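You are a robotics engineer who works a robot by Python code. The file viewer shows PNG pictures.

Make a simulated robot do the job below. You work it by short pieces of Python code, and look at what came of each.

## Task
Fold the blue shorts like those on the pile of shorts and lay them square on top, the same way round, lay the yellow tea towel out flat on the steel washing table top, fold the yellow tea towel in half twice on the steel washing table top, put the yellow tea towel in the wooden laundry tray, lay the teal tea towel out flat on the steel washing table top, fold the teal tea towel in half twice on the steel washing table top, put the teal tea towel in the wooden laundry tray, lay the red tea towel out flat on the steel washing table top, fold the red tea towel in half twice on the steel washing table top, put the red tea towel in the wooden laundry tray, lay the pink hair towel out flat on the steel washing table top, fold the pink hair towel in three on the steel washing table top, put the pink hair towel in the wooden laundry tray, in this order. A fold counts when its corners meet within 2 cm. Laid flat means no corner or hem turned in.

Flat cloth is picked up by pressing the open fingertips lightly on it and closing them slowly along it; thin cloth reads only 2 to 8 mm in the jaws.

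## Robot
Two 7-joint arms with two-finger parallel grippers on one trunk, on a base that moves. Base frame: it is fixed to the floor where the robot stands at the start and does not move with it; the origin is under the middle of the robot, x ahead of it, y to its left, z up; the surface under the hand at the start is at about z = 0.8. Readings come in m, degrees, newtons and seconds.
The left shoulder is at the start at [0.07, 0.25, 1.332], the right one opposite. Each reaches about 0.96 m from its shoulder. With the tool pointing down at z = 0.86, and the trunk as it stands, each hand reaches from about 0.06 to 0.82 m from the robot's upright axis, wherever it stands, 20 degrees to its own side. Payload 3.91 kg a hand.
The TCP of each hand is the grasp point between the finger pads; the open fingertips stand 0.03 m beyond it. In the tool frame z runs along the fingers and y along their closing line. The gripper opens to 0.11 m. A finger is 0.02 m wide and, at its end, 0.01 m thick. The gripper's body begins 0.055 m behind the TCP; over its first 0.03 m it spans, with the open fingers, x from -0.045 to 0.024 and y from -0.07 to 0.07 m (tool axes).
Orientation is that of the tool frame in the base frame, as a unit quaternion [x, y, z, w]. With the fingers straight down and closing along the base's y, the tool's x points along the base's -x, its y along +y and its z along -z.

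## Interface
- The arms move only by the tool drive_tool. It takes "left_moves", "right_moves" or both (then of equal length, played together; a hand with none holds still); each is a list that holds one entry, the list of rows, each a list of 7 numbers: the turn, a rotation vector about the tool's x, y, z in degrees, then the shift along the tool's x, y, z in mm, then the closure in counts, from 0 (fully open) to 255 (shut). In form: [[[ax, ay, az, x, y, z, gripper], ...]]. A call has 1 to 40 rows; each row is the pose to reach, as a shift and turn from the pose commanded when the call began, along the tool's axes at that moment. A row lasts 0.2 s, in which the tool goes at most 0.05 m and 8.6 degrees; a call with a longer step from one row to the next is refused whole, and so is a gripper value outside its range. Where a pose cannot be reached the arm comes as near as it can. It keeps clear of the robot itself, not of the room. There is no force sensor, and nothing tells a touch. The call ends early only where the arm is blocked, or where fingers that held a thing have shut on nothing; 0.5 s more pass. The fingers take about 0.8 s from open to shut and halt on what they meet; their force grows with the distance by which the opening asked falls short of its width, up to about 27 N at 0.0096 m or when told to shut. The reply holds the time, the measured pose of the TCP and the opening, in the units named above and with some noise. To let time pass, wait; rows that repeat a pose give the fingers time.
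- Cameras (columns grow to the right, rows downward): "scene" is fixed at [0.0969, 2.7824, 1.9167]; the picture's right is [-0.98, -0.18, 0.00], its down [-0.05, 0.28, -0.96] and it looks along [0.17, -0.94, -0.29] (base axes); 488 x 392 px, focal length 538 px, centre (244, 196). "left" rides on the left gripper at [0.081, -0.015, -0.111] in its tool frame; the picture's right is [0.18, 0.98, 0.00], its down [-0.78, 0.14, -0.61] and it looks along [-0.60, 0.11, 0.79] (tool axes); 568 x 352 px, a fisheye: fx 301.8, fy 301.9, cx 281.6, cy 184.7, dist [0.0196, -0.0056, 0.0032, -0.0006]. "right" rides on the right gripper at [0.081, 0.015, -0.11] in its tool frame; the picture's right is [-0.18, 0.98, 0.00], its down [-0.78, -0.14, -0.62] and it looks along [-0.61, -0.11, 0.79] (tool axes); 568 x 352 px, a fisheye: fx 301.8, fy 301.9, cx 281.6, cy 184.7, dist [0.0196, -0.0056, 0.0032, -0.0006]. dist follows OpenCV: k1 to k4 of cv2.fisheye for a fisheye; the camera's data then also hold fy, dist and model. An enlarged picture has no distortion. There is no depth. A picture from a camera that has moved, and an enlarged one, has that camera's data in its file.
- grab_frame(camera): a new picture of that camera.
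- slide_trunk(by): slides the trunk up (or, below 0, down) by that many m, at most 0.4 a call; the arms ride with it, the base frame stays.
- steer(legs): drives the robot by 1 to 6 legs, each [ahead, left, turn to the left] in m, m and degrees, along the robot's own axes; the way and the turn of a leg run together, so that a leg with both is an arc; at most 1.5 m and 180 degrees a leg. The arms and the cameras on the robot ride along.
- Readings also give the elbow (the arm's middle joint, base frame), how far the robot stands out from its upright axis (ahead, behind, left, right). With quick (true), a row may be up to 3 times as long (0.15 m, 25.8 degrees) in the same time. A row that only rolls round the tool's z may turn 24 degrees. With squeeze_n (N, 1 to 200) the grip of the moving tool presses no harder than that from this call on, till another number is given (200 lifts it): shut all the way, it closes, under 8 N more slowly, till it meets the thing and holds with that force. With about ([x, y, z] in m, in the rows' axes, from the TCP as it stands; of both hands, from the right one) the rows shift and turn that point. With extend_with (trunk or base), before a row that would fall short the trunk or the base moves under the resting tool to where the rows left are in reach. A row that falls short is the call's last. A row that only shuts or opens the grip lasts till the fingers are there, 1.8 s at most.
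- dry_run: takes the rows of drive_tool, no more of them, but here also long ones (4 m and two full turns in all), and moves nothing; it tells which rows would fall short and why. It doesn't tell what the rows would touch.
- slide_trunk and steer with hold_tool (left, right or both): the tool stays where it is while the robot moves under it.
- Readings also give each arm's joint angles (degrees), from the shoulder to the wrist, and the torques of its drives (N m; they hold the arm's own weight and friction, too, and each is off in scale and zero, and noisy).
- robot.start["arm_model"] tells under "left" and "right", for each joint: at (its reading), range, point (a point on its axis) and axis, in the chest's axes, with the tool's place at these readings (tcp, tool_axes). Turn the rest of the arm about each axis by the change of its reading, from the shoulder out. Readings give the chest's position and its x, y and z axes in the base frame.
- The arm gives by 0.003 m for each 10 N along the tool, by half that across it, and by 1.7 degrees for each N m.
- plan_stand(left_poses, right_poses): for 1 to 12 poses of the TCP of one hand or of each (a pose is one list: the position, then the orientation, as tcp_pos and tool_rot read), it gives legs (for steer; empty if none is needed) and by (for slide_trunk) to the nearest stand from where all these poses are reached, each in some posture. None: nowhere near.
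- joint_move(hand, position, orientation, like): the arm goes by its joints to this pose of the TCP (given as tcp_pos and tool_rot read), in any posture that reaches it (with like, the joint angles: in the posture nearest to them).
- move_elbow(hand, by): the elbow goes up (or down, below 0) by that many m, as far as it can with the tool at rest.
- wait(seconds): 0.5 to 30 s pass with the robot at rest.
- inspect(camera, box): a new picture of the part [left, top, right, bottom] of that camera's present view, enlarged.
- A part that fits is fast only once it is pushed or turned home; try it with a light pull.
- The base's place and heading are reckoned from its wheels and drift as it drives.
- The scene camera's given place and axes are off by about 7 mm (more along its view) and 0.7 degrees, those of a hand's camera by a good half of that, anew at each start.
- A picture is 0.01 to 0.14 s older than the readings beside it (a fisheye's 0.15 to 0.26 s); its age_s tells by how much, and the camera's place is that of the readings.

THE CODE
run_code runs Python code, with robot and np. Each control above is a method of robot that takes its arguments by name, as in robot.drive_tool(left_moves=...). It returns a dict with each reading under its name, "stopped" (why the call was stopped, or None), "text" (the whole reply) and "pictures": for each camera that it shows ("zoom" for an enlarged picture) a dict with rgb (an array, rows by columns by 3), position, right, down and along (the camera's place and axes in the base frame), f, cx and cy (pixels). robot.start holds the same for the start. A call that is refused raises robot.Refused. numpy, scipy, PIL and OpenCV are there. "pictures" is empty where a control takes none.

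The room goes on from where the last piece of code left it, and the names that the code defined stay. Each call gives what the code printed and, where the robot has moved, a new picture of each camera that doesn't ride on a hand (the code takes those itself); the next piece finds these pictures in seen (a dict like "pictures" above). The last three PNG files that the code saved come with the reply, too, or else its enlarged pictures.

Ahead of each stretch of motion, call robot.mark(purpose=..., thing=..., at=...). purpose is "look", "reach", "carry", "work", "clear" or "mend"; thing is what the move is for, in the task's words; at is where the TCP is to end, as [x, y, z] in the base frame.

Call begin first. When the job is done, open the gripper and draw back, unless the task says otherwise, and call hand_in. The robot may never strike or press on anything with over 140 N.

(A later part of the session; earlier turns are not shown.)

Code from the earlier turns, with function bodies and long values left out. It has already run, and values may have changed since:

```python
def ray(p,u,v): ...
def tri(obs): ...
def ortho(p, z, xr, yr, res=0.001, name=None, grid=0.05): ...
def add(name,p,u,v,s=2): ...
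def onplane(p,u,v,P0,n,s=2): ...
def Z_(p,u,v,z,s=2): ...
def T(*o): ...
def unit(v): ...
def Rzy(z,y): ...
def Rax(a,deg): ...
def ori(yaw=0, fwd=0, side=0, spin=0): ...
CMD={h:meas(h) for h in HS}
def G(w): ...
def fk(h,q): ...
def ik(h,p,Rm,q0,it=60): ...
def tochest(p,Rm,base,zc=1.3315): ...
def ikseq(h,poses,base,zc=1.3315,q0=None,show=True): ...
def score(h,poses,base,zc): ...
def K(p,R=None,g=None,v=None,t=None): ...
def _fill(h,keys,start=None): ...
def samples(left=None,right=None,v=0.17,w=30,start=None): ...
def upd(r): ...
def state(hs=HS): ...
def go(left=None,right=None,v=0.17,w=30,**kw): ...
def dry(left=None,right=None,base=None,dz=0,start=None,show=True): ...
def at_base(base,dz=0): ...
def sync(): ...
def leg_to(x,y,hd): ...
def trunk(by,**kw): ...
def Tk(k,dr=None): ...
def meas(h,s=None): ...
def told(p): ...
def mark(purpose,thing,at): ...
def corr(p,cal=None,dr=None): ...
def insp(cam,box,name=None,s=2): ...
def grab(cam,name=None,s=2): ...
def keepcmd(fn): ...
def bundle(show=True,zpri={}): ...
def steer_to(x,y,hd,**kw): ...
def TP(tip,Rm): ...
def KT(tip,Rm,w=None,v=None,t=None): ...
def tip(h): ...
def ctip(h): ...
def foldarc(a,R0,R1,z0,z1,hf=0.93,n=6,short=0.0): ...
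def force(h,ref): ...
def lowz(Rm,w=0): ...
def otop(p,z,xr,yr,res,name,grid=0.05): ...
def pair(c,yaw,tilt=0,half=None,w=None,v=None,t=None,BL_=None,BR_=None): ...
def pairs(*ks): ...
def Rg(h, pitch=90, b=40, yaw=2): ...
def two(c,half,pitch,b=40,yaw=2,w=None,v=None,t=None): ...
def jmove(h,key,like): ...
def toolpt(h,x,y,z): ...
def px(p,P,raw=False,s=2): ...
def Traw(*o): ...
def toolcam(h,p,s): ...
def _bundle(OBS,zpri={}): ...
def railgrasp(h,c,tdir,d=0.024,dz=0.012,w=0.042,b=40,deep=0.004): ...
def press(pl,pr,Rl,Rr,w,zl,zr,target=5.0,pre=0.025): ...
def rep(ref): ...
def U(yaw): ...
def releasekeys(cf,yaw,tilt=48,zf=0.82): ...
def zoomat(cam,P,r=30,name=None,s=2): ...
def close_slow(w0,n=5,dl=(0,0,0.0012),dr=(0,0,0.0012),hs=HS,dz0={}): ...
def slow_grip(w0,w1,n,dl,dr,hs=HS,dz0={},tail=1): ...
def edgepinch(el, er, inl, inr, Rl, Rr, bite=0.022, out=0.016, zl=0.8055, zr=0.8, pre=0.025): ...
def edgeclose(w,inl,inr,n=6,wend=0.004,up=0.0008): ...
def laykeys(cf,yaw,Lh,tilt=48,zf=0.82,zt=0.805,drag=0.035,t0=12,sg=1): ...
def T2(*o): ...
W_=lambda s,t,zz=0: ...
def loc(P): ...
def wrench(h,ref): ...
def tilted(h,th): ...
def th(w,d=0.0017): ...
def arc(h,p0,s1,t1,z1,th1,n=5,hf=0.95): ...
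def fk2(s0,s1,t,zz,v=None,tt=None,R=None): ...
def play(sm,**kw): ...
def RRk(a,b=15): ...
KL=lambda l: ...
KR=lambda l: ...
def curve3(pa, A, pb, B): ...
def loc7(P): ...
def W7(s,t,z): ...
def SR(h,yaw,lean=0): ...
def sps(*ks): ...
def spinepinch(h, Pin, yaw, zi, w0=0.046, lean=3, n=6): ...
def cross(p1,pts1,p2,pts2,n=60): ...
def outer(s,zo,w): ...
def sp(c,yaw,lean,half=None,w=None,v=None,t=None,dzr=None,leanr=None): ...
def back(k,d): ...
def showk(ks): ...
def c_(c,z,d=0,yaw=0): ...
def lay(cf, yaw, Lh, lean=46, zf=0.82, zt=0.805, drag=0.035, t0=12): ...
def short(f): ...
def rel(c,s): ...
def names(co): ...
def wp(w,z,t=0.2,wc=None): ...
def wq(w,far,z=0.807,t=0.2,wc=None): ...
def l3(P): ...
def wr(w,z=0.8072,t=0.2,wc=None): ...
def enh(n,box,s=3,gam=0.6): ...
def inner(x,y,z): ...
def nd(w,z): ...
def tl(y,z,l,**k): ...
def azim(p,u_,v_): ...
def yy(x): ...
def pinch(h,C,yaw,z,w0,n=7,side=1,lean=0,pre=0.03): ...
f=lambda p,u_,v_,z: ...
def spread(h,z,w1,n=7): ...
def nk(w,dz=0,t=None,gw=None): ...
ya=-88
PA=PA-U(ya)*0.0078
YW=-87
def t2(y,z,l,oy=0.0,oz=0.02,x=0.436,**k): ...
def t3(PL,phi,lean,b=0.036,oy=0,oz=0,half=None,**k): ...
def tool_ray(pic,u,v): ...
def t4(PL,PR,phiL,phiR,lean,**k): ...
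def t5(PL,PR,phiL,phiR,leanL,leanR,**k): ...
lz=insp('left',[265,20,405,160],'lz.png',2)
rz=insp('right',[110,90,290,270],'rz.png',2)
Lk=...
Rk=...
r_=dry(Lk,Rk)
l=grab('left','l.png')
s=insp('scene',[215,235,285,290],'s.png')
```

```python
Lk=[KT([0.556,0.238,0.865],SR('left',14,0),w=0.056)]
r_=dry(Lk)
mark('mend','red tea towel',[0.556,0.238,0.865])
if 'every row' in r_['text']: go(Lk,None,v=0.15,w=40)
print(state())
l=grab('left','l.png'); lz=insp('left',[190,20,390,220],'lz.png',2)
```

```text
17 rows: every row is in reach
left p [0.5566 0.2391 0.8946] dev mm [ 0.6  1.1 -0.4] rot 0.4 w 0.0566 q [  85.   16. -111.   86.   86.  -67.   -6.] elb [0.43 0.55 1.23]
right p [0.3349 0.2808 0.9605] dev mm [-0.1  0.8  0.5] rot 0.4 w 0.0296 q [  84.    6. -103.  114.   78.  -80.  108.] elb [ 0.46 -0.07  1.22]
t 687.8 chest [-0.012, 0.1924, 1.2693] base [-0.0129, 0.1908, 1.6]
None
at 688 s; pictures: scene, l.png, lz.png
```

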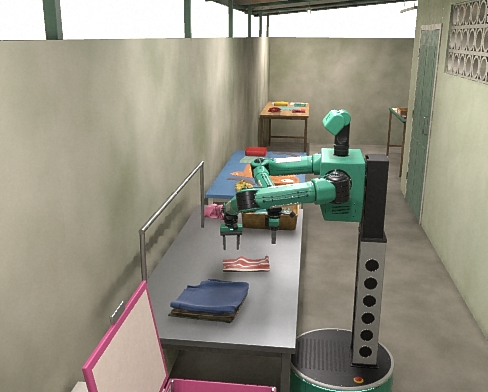

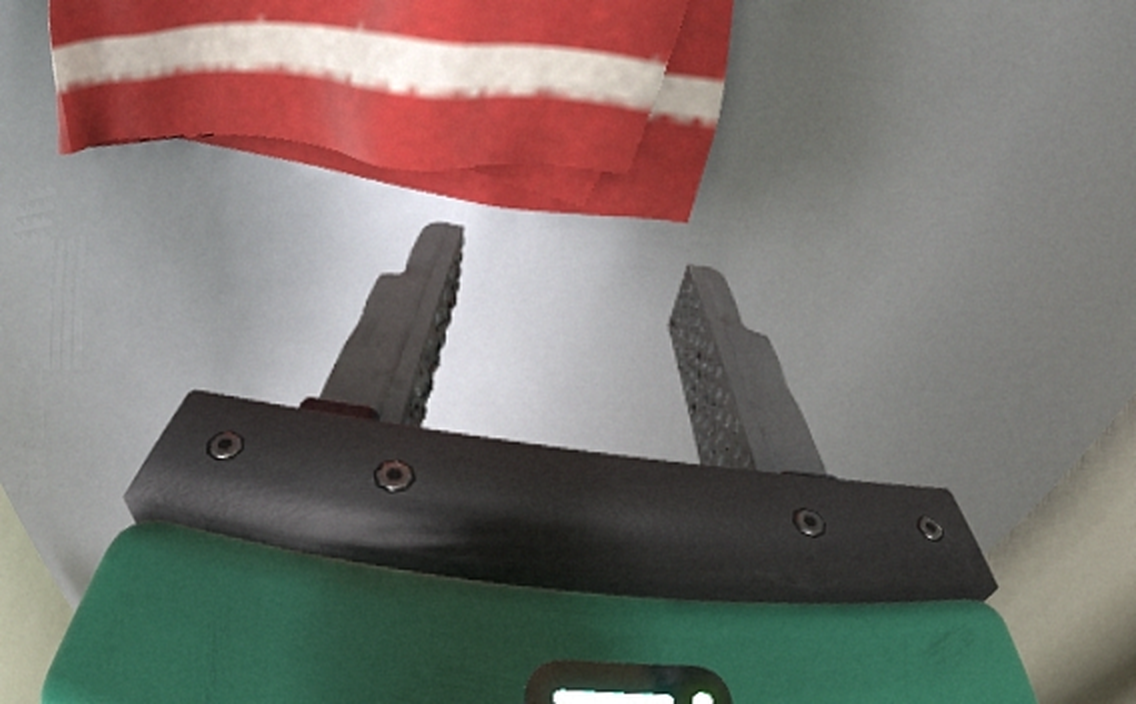

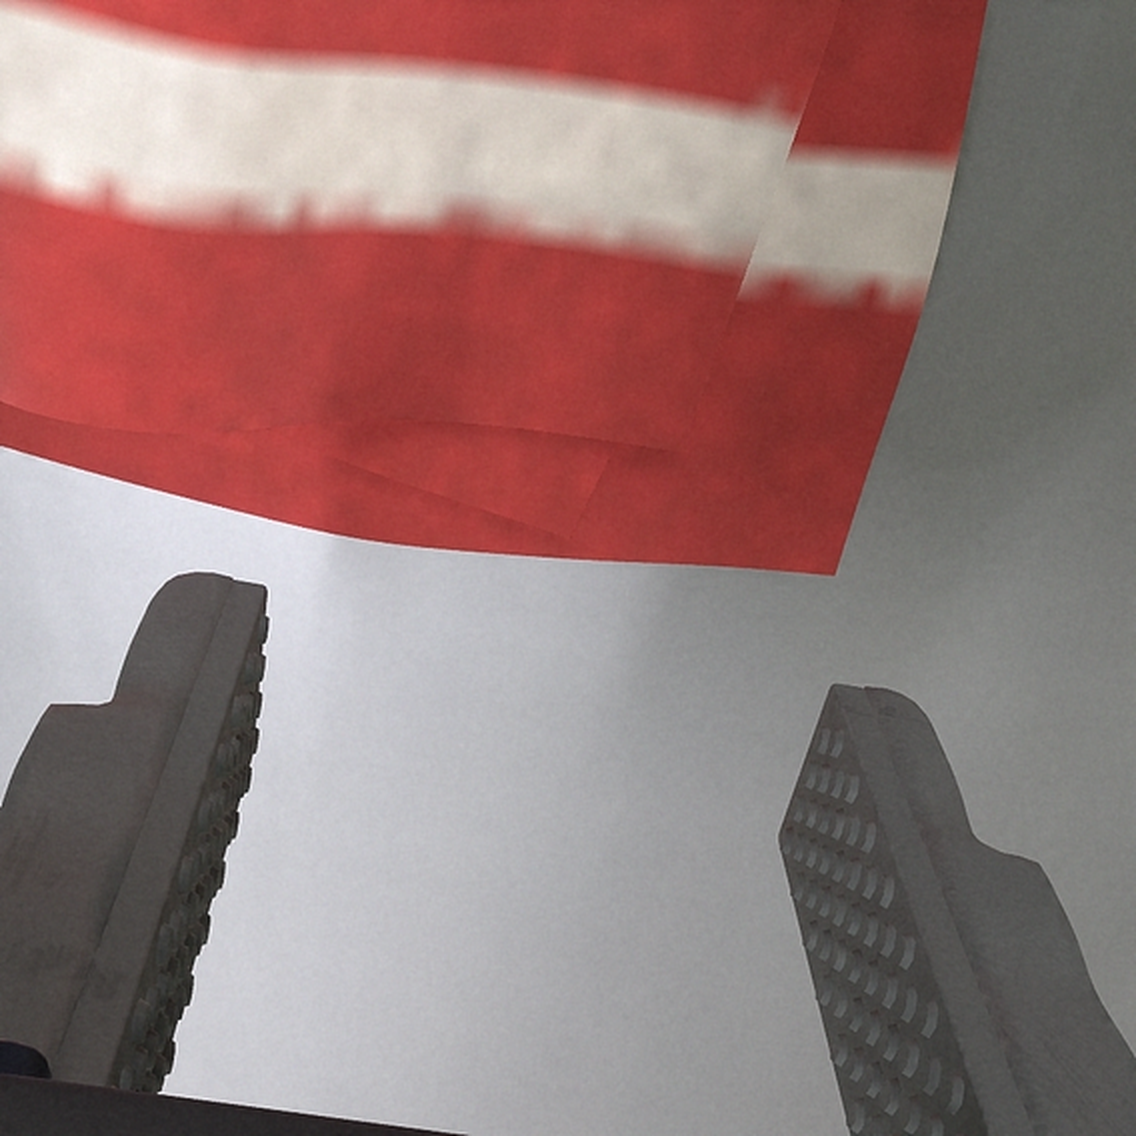

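```python
for nm,p_,z_ in [('L2',(836,574),0.8085),('L2 hem',(985,0),0.8085),('L2 side',(360,542),0.8085),('top',(680,452),0.812),('top side',(400,420),0.812),('third',(572,545),0.810),('third side',(330,458),0.810),('third hem',(610,457),0.81)]: print(nm,np.round(Z_(lz,p_[0],p_[1],z_),4))
print('closed',np.round(Z_(l,62,153,0.83),3), np.round(Z_(l,185,140,0.808),3))
otop(l,0.81,(0.38,0.63),(0.19,0.32),0.00025,'o.png',0.02)
```

```text
L2 [0.598  0.2472 0.8085]
L2 hem [0.5772 0.3116 0.8085]
L2 side [0.5365 0.2243 0.8085]
top [0.5695 0.2542 0.812 ]
top side [0.5351 0.2431 0.812 ]
third [0.5627 0.2364 0.81  ]
third side [0.5287 0.234  0.81  ]
third hem [0.562  0.2493 0.81  ]
closed [0.372 0.2   0.83 ] [0.415 0.208 0.808]
at 688 s; pictures: o.png
```

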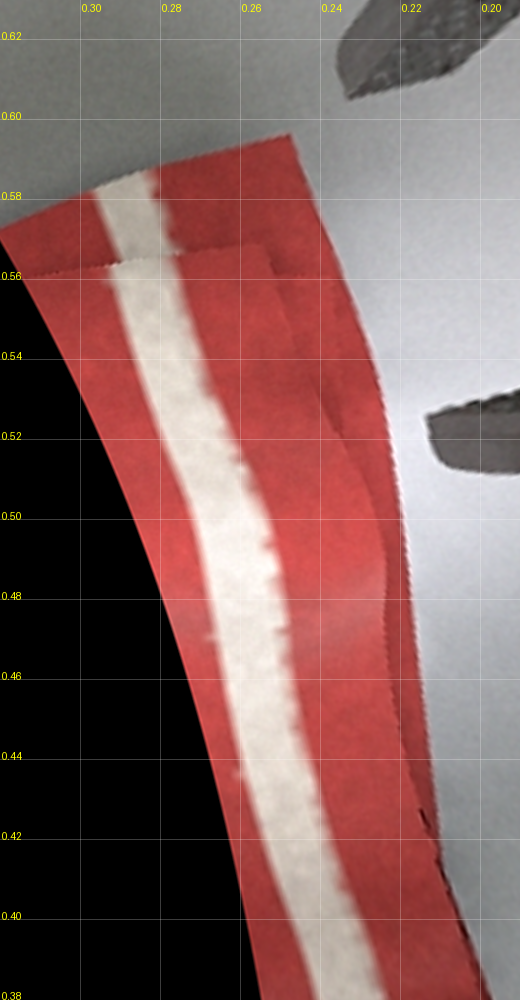

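```python
def nk2(w,dz=0,t=None,gw=None,dh=0.0018,z=0.8051):
    ln=-np.degrees(np.arctan(dh/(w+0.009)))
    return KT(PA-U(ya)*w/2+[0,0,z+dz],SR('left',ya,ln),w=w if gw is None else gw,t=t)
ya=19; L2c=np.array([0.598,0.2472,0]); PA=L2c-U(ya)*0.008+U(ya+90)*0.0035
Lk=[nk2(0.038,0.02),nk2(0.038,0.006,t=0.4),nk2(0.038,0,t=0.4)]
mark('mend','red tea towel',(PA-U(ya)*0.019+[0,0,0.835]).tolist())
go(Lk,None,v=0.1)
print(state()); lz=insp('left',[190,60,390,220],'lz0.png',2)
go([nk2(w,t=0.2) for w in np.linspace(0.038,0.0125,7)[1:]],None)
print(state())
l=grab('left','l.png'); lz=insp('left',[190,40,390,200],'lz.png',2); s=insp('scene',[215,240,275,285],'s.png')
```

```text
left p [0.5735 0.2425 0.8381] dev mm [1.1 0.4 3. ] rot 0.3 w 0.0374 q [  80.   14. -112.   77.   87.  -64.   -7.] elb [0.43 0.53 1.19]
right p [0.3343 0.2809 0.9606] dev mm [-0.7  0.9  0.6] rot 0.4 w 0.0296 q [  84.    6. -103.  114.   78.  -80.  108.] elb [ 0.46 -0.07  1.22]
t 689.3 chest [-0.013, 0.1923, 1.2685] base [-0.0129, 0.1908, 1.6]
None
left p [0.5871 0.2463 0.8387] dev mm [ 1.4 -0.4  3.7] rot 0.2 w 0.0125 q [  79.   13. -110.   72.   91.  -66.  -13.] elb [0.43 0.53 1.19]
right p [0.3345 0.2805 0.9603] dev mm [-0.5  0.5  0.3] rot 0.4 w 0.0296 q [  84.    6. -103.  114.   78.  -80.  108.] elb [ 0.46 -0.07  1.22]
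t 690.8 chest [-0.0133, 0.1921, 1.2684] base [-0.0129, 0.1907, 1.6]
None
at 691 s; pictures: scene, l.png, lz.png, s.png
```

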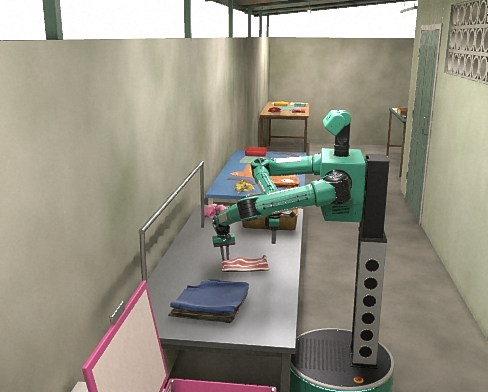

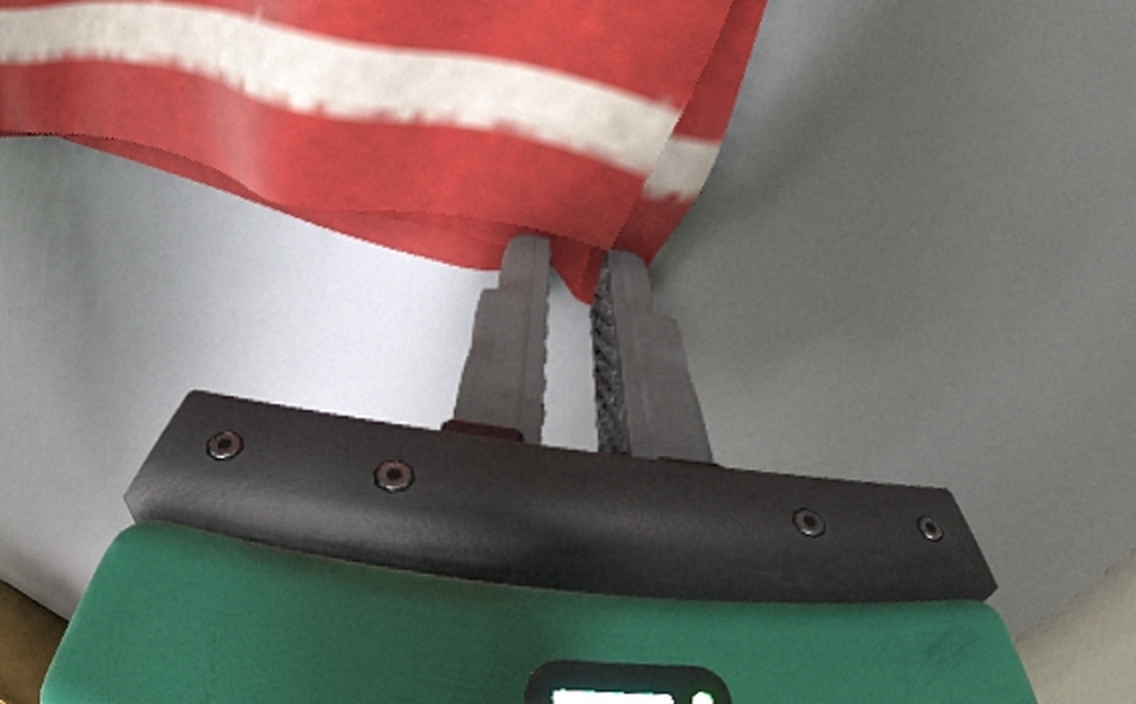

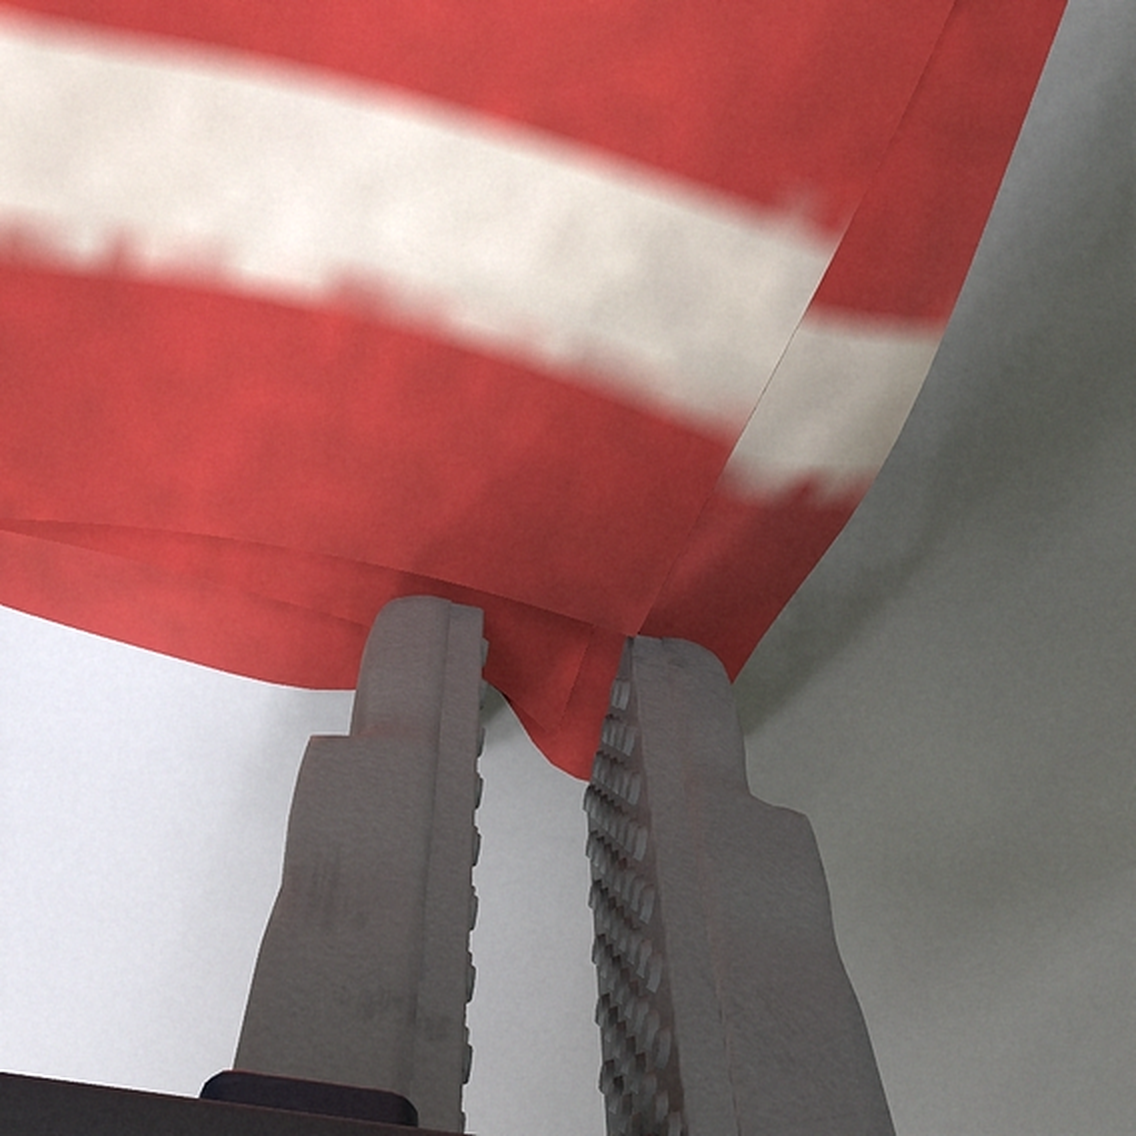

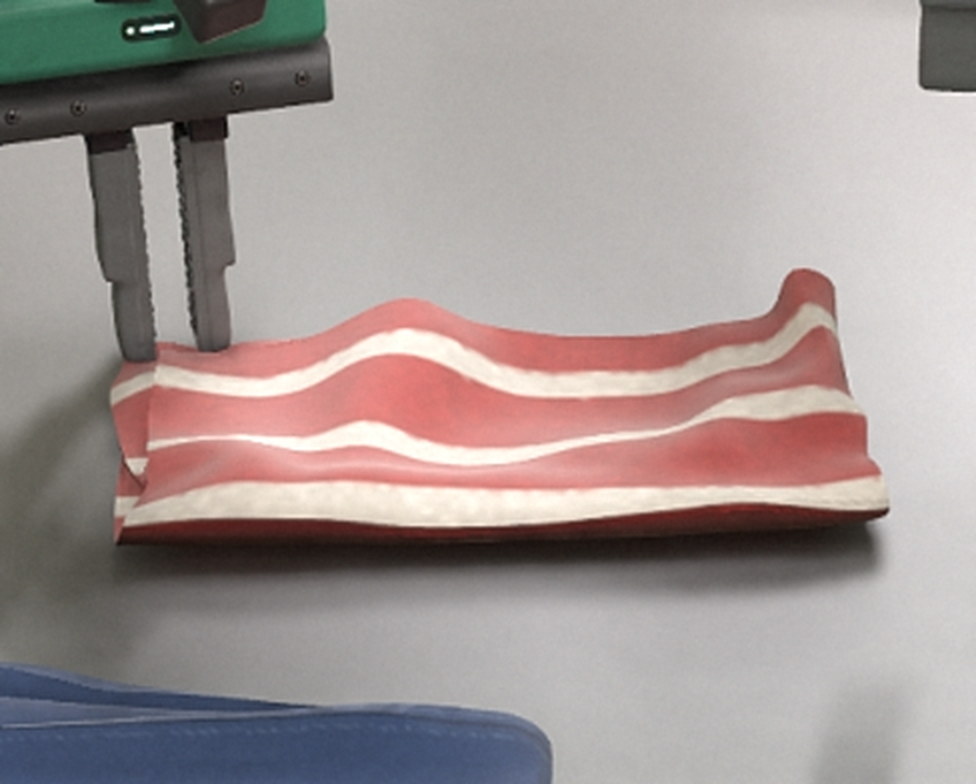

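```python
import time
mark('clear','red tea towel',[0.575,0.27,0.90])
go([nk2(0.0125,0.012,t=0.4),KT([0.575,0.27,0.885],SR('left',14,0),w=0.03)],None,v=0.12)
l=grab('left','l.png'); lz=insp('left',[200,0,400,160],'lz.png',2)
otop(l,0.811,(0.45,0.63),(0.19,0.36),0.0002,'o.png',0.02)
```

```text
at 692 s; pictures: scene, l.png, lz.png, o.png
```

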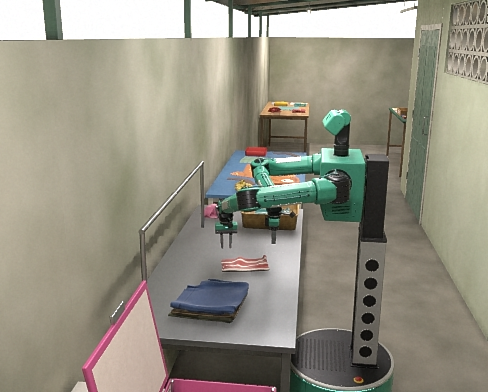

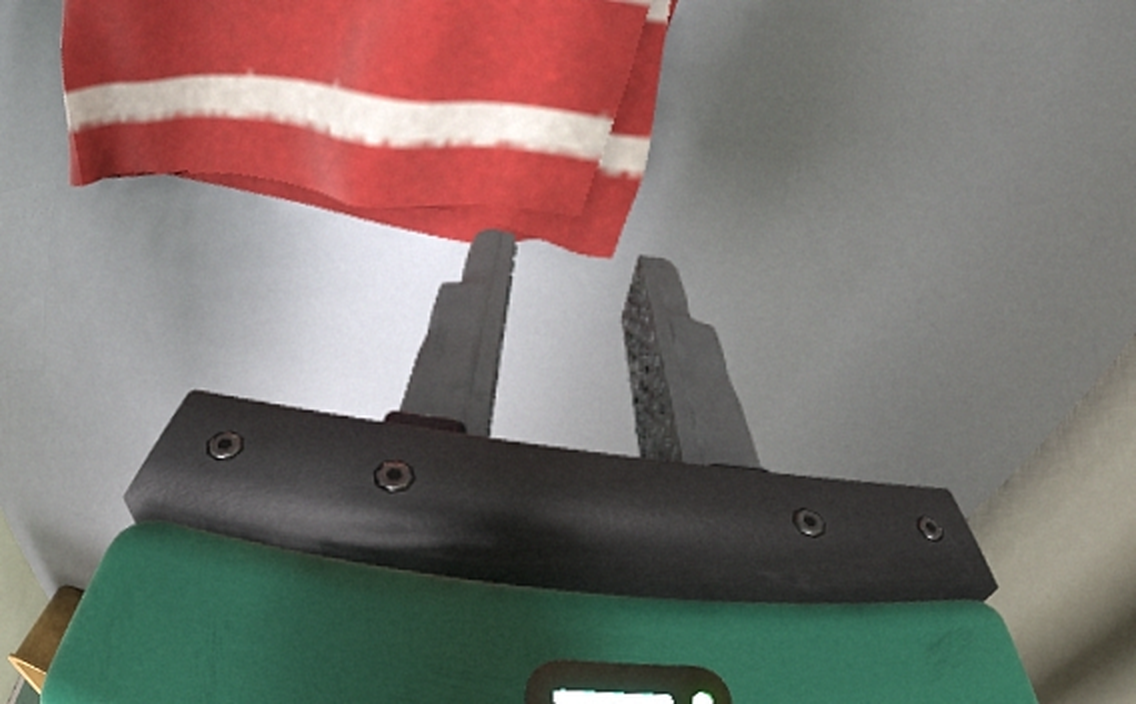

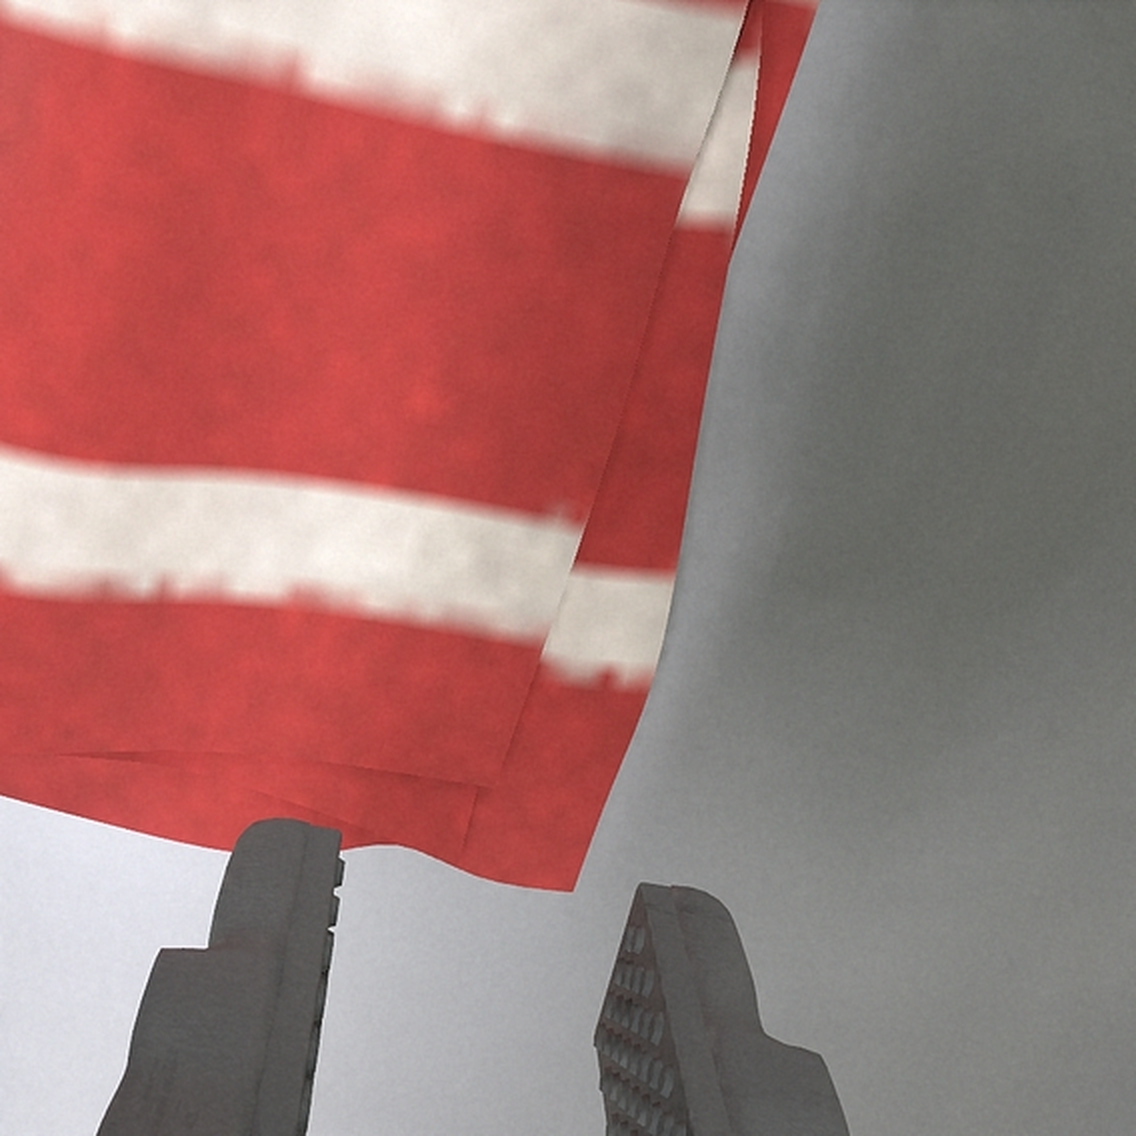

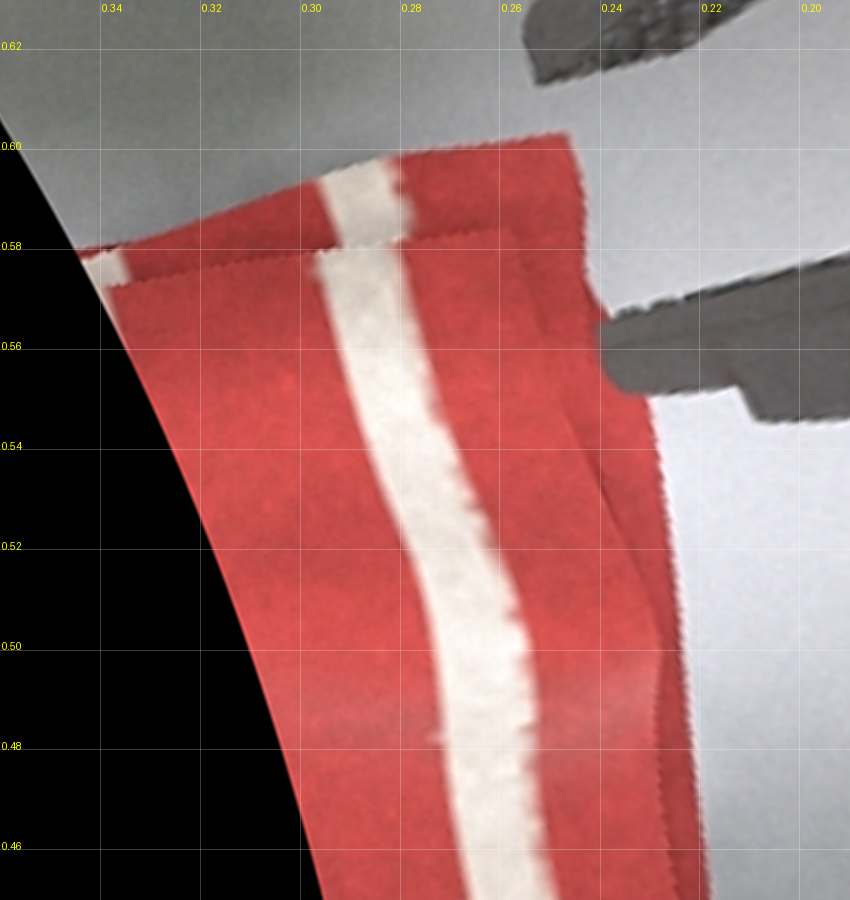

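```python
Tm=Z_(lz,500,788,0.812); print(Tm)
yd=-33; Cp=Tm[:2]-U(yd)[:2]*0.033
dn,cl=pinch('right',Cp,yd,0.803,0.042,side=1)
Lk=[KT([0.56,0.40,0.97],SR('left',10,10),w=0.042),KT([0.52,0.47,1.06],Rg('left',25,30),w=0.042)]
Rk=[KT([0.43,0.25,0.92],SR('right',-68,0),w=0.042),KT([Cp[0],Cp[1],0.85],SR('right',yd,0),w=0.042)]
r_=dry(Lk,Rk)
r2=dry(None,Rk+dn+[KT([0.56,0.2,1.0],SR('right',-25,0)),KT([0.55,0.12,1.25],Rg('right',30,20,-10)),KT([0.55,0.08,1.42],Rg('right',45,40,0))])
```

```text
[0.5857 0.2581 0.812 ]
19 rows: every row is in reach
38 rows: right hand would fall short: row 6, 7, 8, 9, 10, 11, 12, 13, 14, 15, 16, 17, 18, 19, 20, 21, 22, 23, 24, 25, 26, 27, 28, 29, 30, 31, 32, 33, 34, 35, 36, 37, 38 (row 6: the arm would meet the other arm; short by 0.018 m and 3.0 degrees; another posture of the arm reaches the last pose; with extend_with the robot looks for a place from which the rows are in reach)
at 692 s; pictures: scene
```

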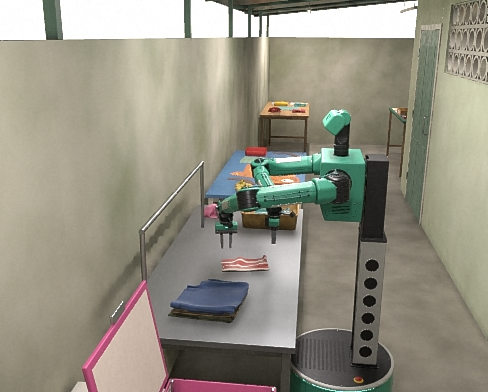

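```python
mark('mend','red tea towel',[Cp[0],Cp[1],0.88])
go(Lk,Rk,v=0.2,w=36)
print(state())
r=grab('right','r.png'); rz=insp('right',[170,0,400,200],'rz.png',2)
otop(r,0.812,(0.45,0.65),(0.19,0.40),0.00025,'o.png',0.02)
r2=dry(None,dn+[KT([0.56,0.2,1.0],SR('right',-25,0)),KT([0.55,0.12,1.25],Rg('right',30,20,-10)),KT([0.55,0.08,1.42],Rg('right',45,40,0))])
```

```text
left p [0.5093 0.486  1.0827] dev mm [ 0.8  1.4 -0.8] rot 0.2 w 0.0421 q [  96.   72. -103.  120.   93.  -45.   38.] elb [0.18 0.82 1.28]
right p [0.5585 0.277  0.881 ] dev mm [0.4 1.  1. ] rot 0.3 w 0.0413 q [  80.    5. -106.   75.   84.  -72.   17.] elb [ 0.45 -0.06  1.19]
t 696.9 chest [-0.0125, 0.194, 1.2691] base [-0.0129, 0.1908, 1.6]
None
29 rows: every row is in reach
at 697 s; pictures: scene, r.png, rz.png, o.png
```

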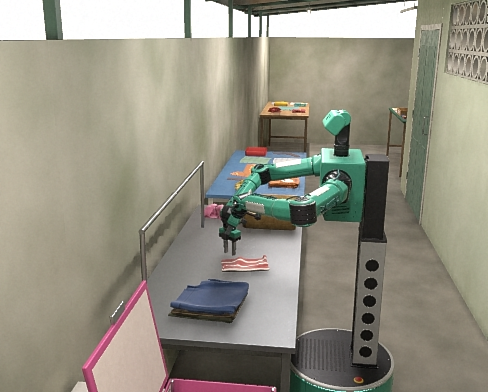

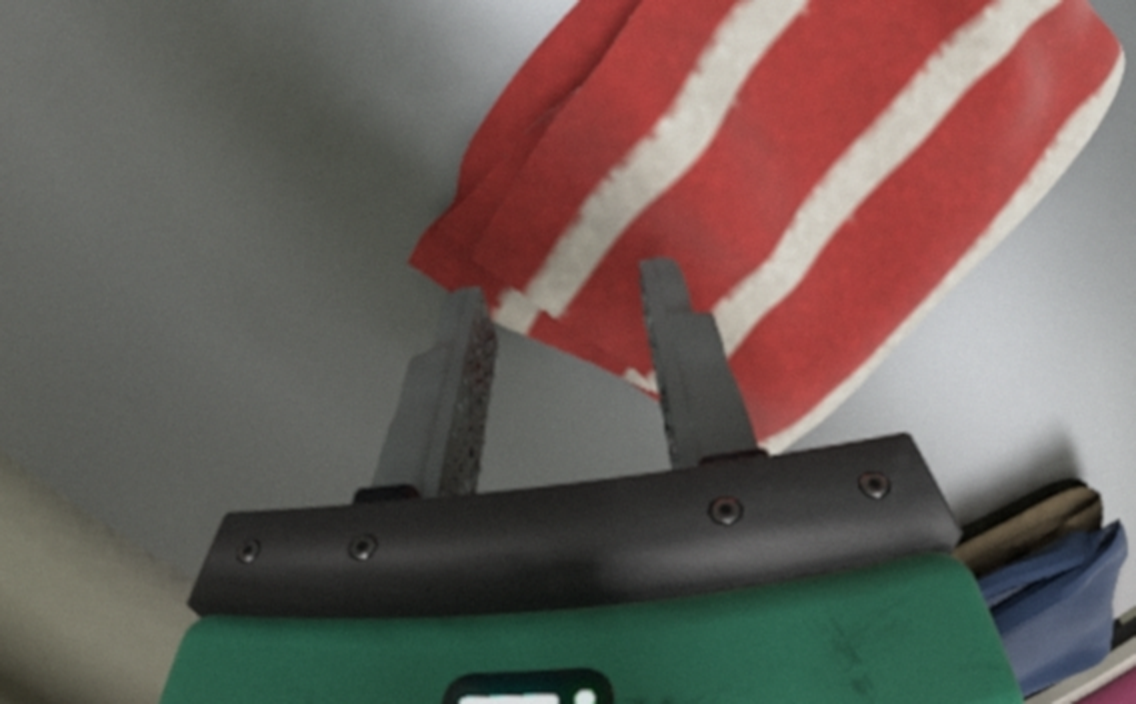

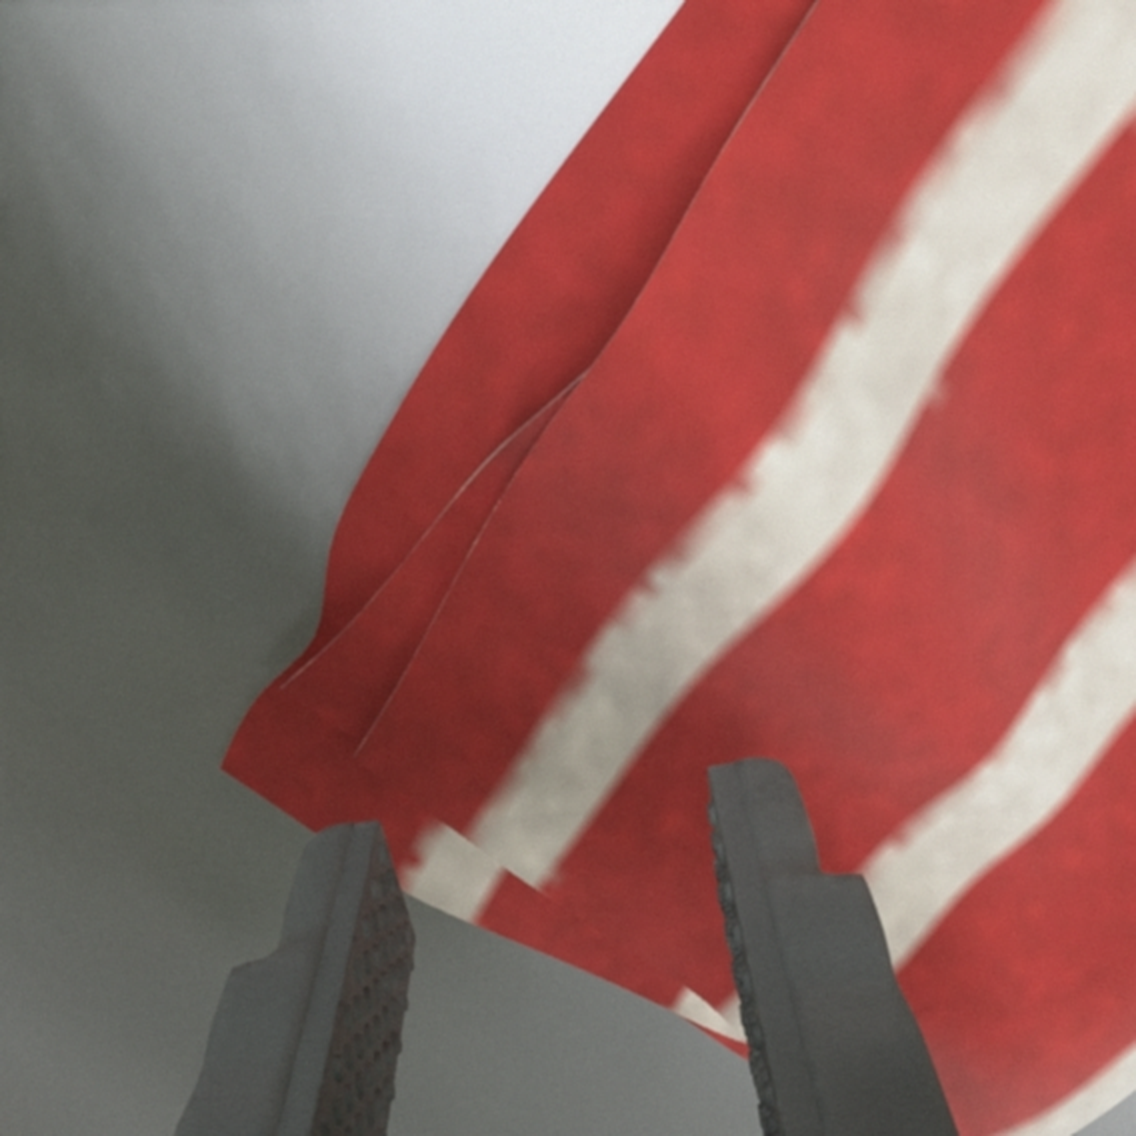

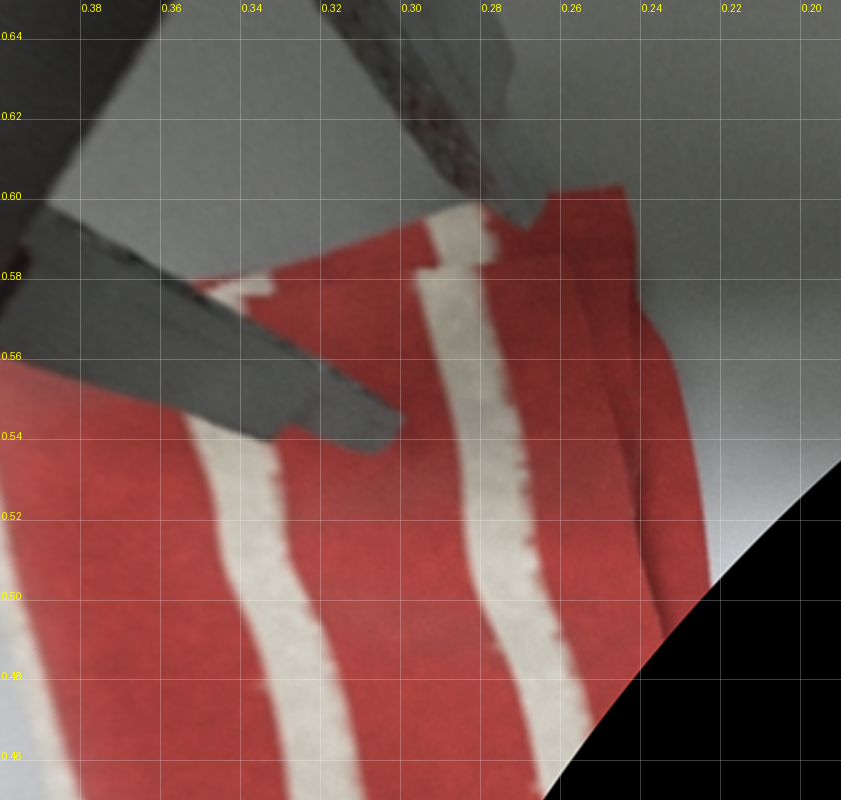

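```python
go(None,dn[1:],v=0.1)
print(state())
dev=meas('right')[0][2]-CMD['right'][0][2]; print('dev',dev)
zz=0.803
if dev<0.0012:
    zz=0.8012
dn,cl=pinch('right',Cp,yd,zz,0.042,side=1)
go(None,cl)
print(state())
r=grab('right','r.png'); rz=insp('right',[190,40,390,220],'rz.png',2); s=insp('scene',[212,235,282,290],'s.png')
```

```text
left p [0.5088 0.4859 1.0831] dev mm [ 0.3  1.3 -0.4] rot 0.1 w 0.0421 q [  96.   72. -103.  120.   93.  -45.   38.] elb [0.18 0.82 1.28]
right p [0.5584 0.2766 0.835 ] dev mm [0.3 0.6 2. ] rot 0.4 w 0.0413 q [  76.    4. -108.   71.   82.  -68.   16.] elb [ 0.45 -0.05  1.17]
t 698.0 chest [-0.013, 0.1938, 1.2698] base [-0.0129, 0.1908, 1.6]
None
dev 0.0019999999999997797
left p [0.5089 0.4859 1.0831] dev mm [ 0.4  1.3 -0.4] rot 0.1 w 0.0421 q [  96.   72. -103.  120.   93.  -45.   38.] elb [0.18 0.82 1.28]
right p [0.5775 0.2641 0.8355] dev mm [-0.3  0.8  2.5] rot 0.2 w 0.0023 q [  76.    4. -107.   68.   83.  -68.   12.] elb [ 0.45 -0.06  1.17]
t 700.2 chest [-0.013, 0.1938, 1.2697] base [-0.0129, 0.1908, 1.6]
None
at 700 s; pictures: scene, r.png, rz.png, s.png
```

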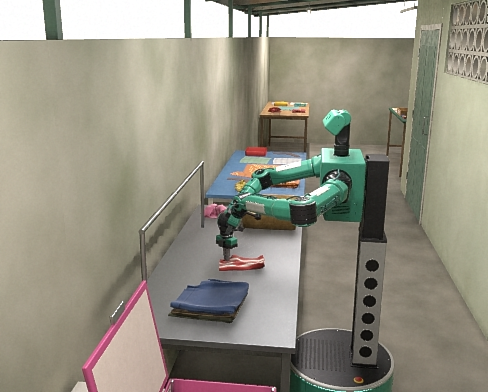

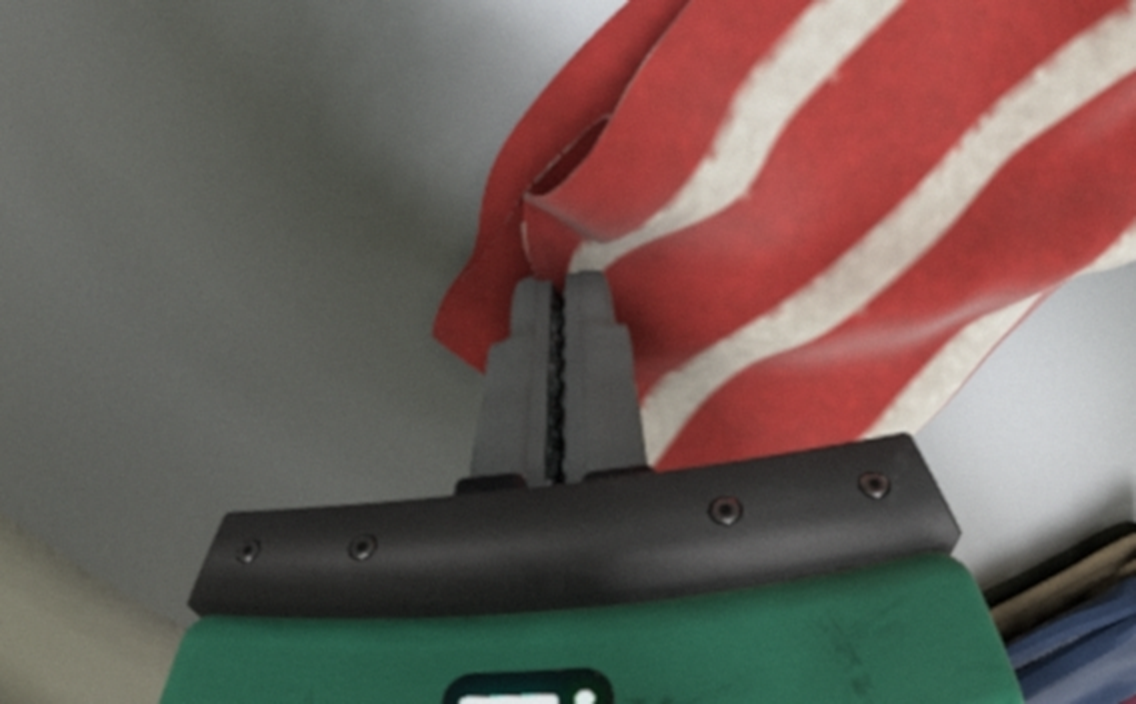

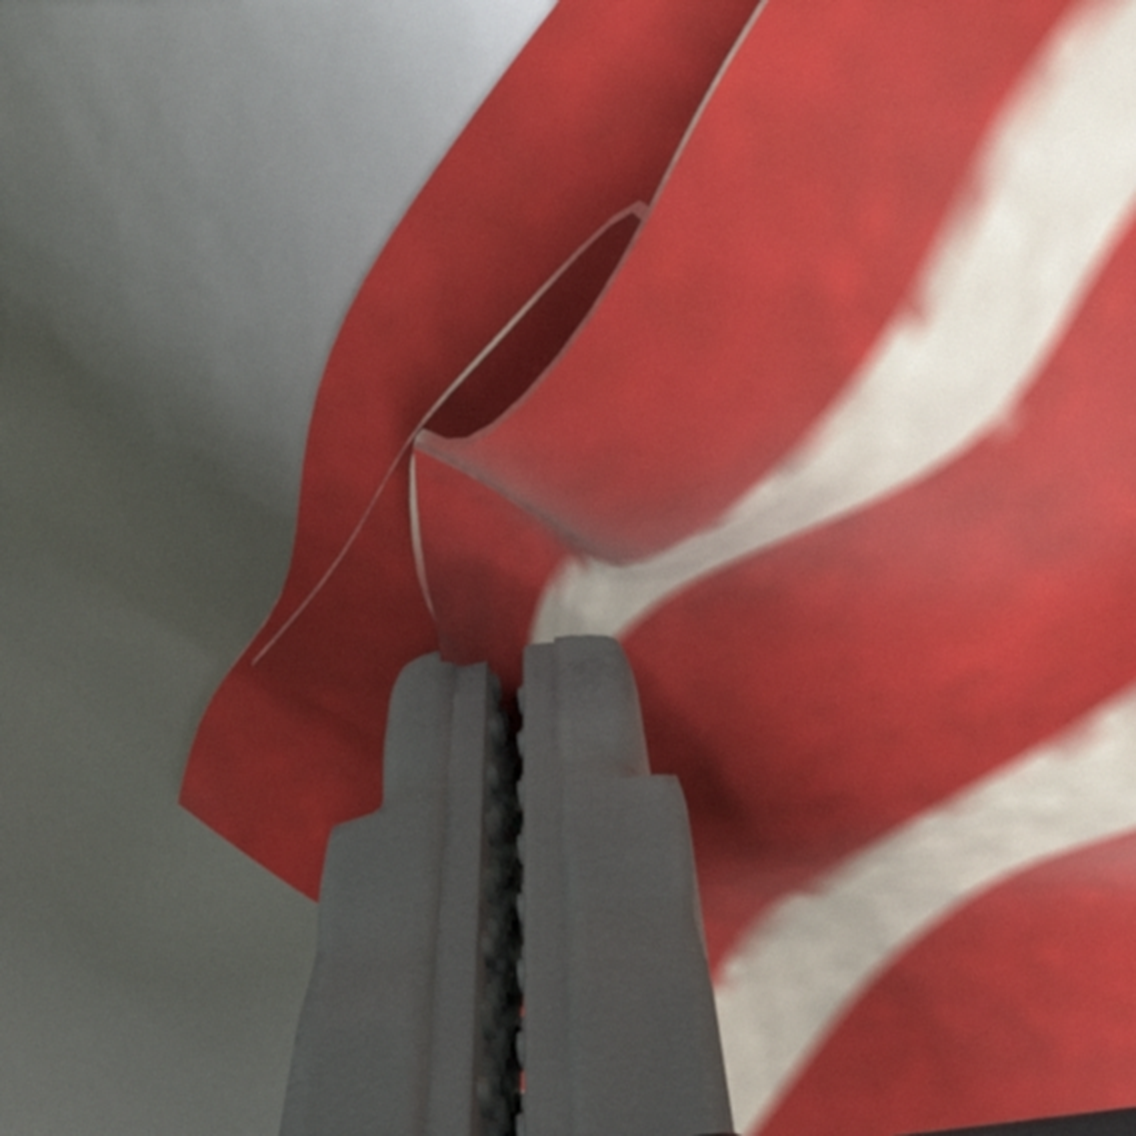

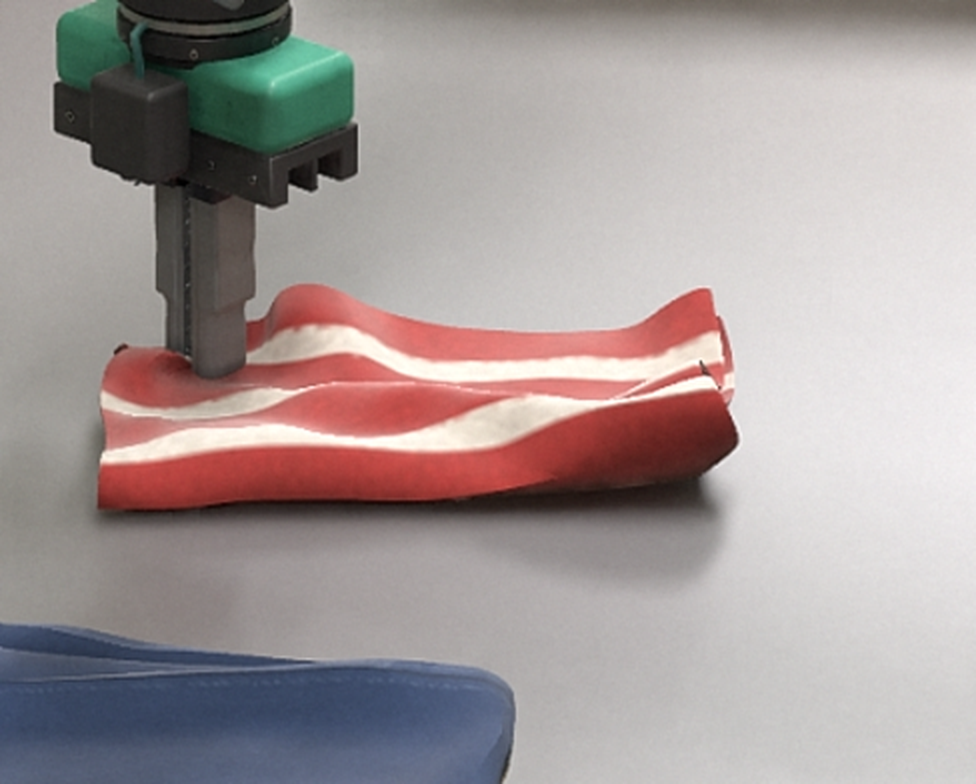

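```python
Rk=[KT([0.577,0.262,0.84],SR('right',yd,0),v=0.07),KT([0.565,0.2,1.0],SR('right',-25,0)),KT([0.555,0.11,1.23],Rg('right',25,18,-10)),KT([0.55,0.075,1.385],Rg('right',38,35,0))]
mark('mend','red tea towel',[0.55,0.075,1.385])
r_=dry(None,Rk)
if 'every row' in r_['text']: go(None,Rk,v=0.2,w=30)
print(state())
l=grab('left','l.png'); r=grab('right','r.png'); s=insp('scene',[175,115,325,275],'s.png')
```

```text
26 rows: every row is in reach
left p [0.5093 0.4853 1.0829] dev mm [ 0.8  0.7 -0.6] rot 0.1 w 0.0421 q [  96.   72. -103.  119.   94.  -45.   38.] elb [0.18 0.82 1.28]
right p [0.5339 0.0581 1.4045] dev mm [-1.   0.4  0.1] rot 0.4 w 0.002 q [112.  53. -75. 112. 100. -67.  56.] elb [ 0.3  -0.36  1.37]
t 706.3 chest [-0.0132, 0.1924, 1.2684] base [-0.0129, 0.1907, 1.6]
None
at 709 s; pictures: scene, l.png, r.png, s.png
```

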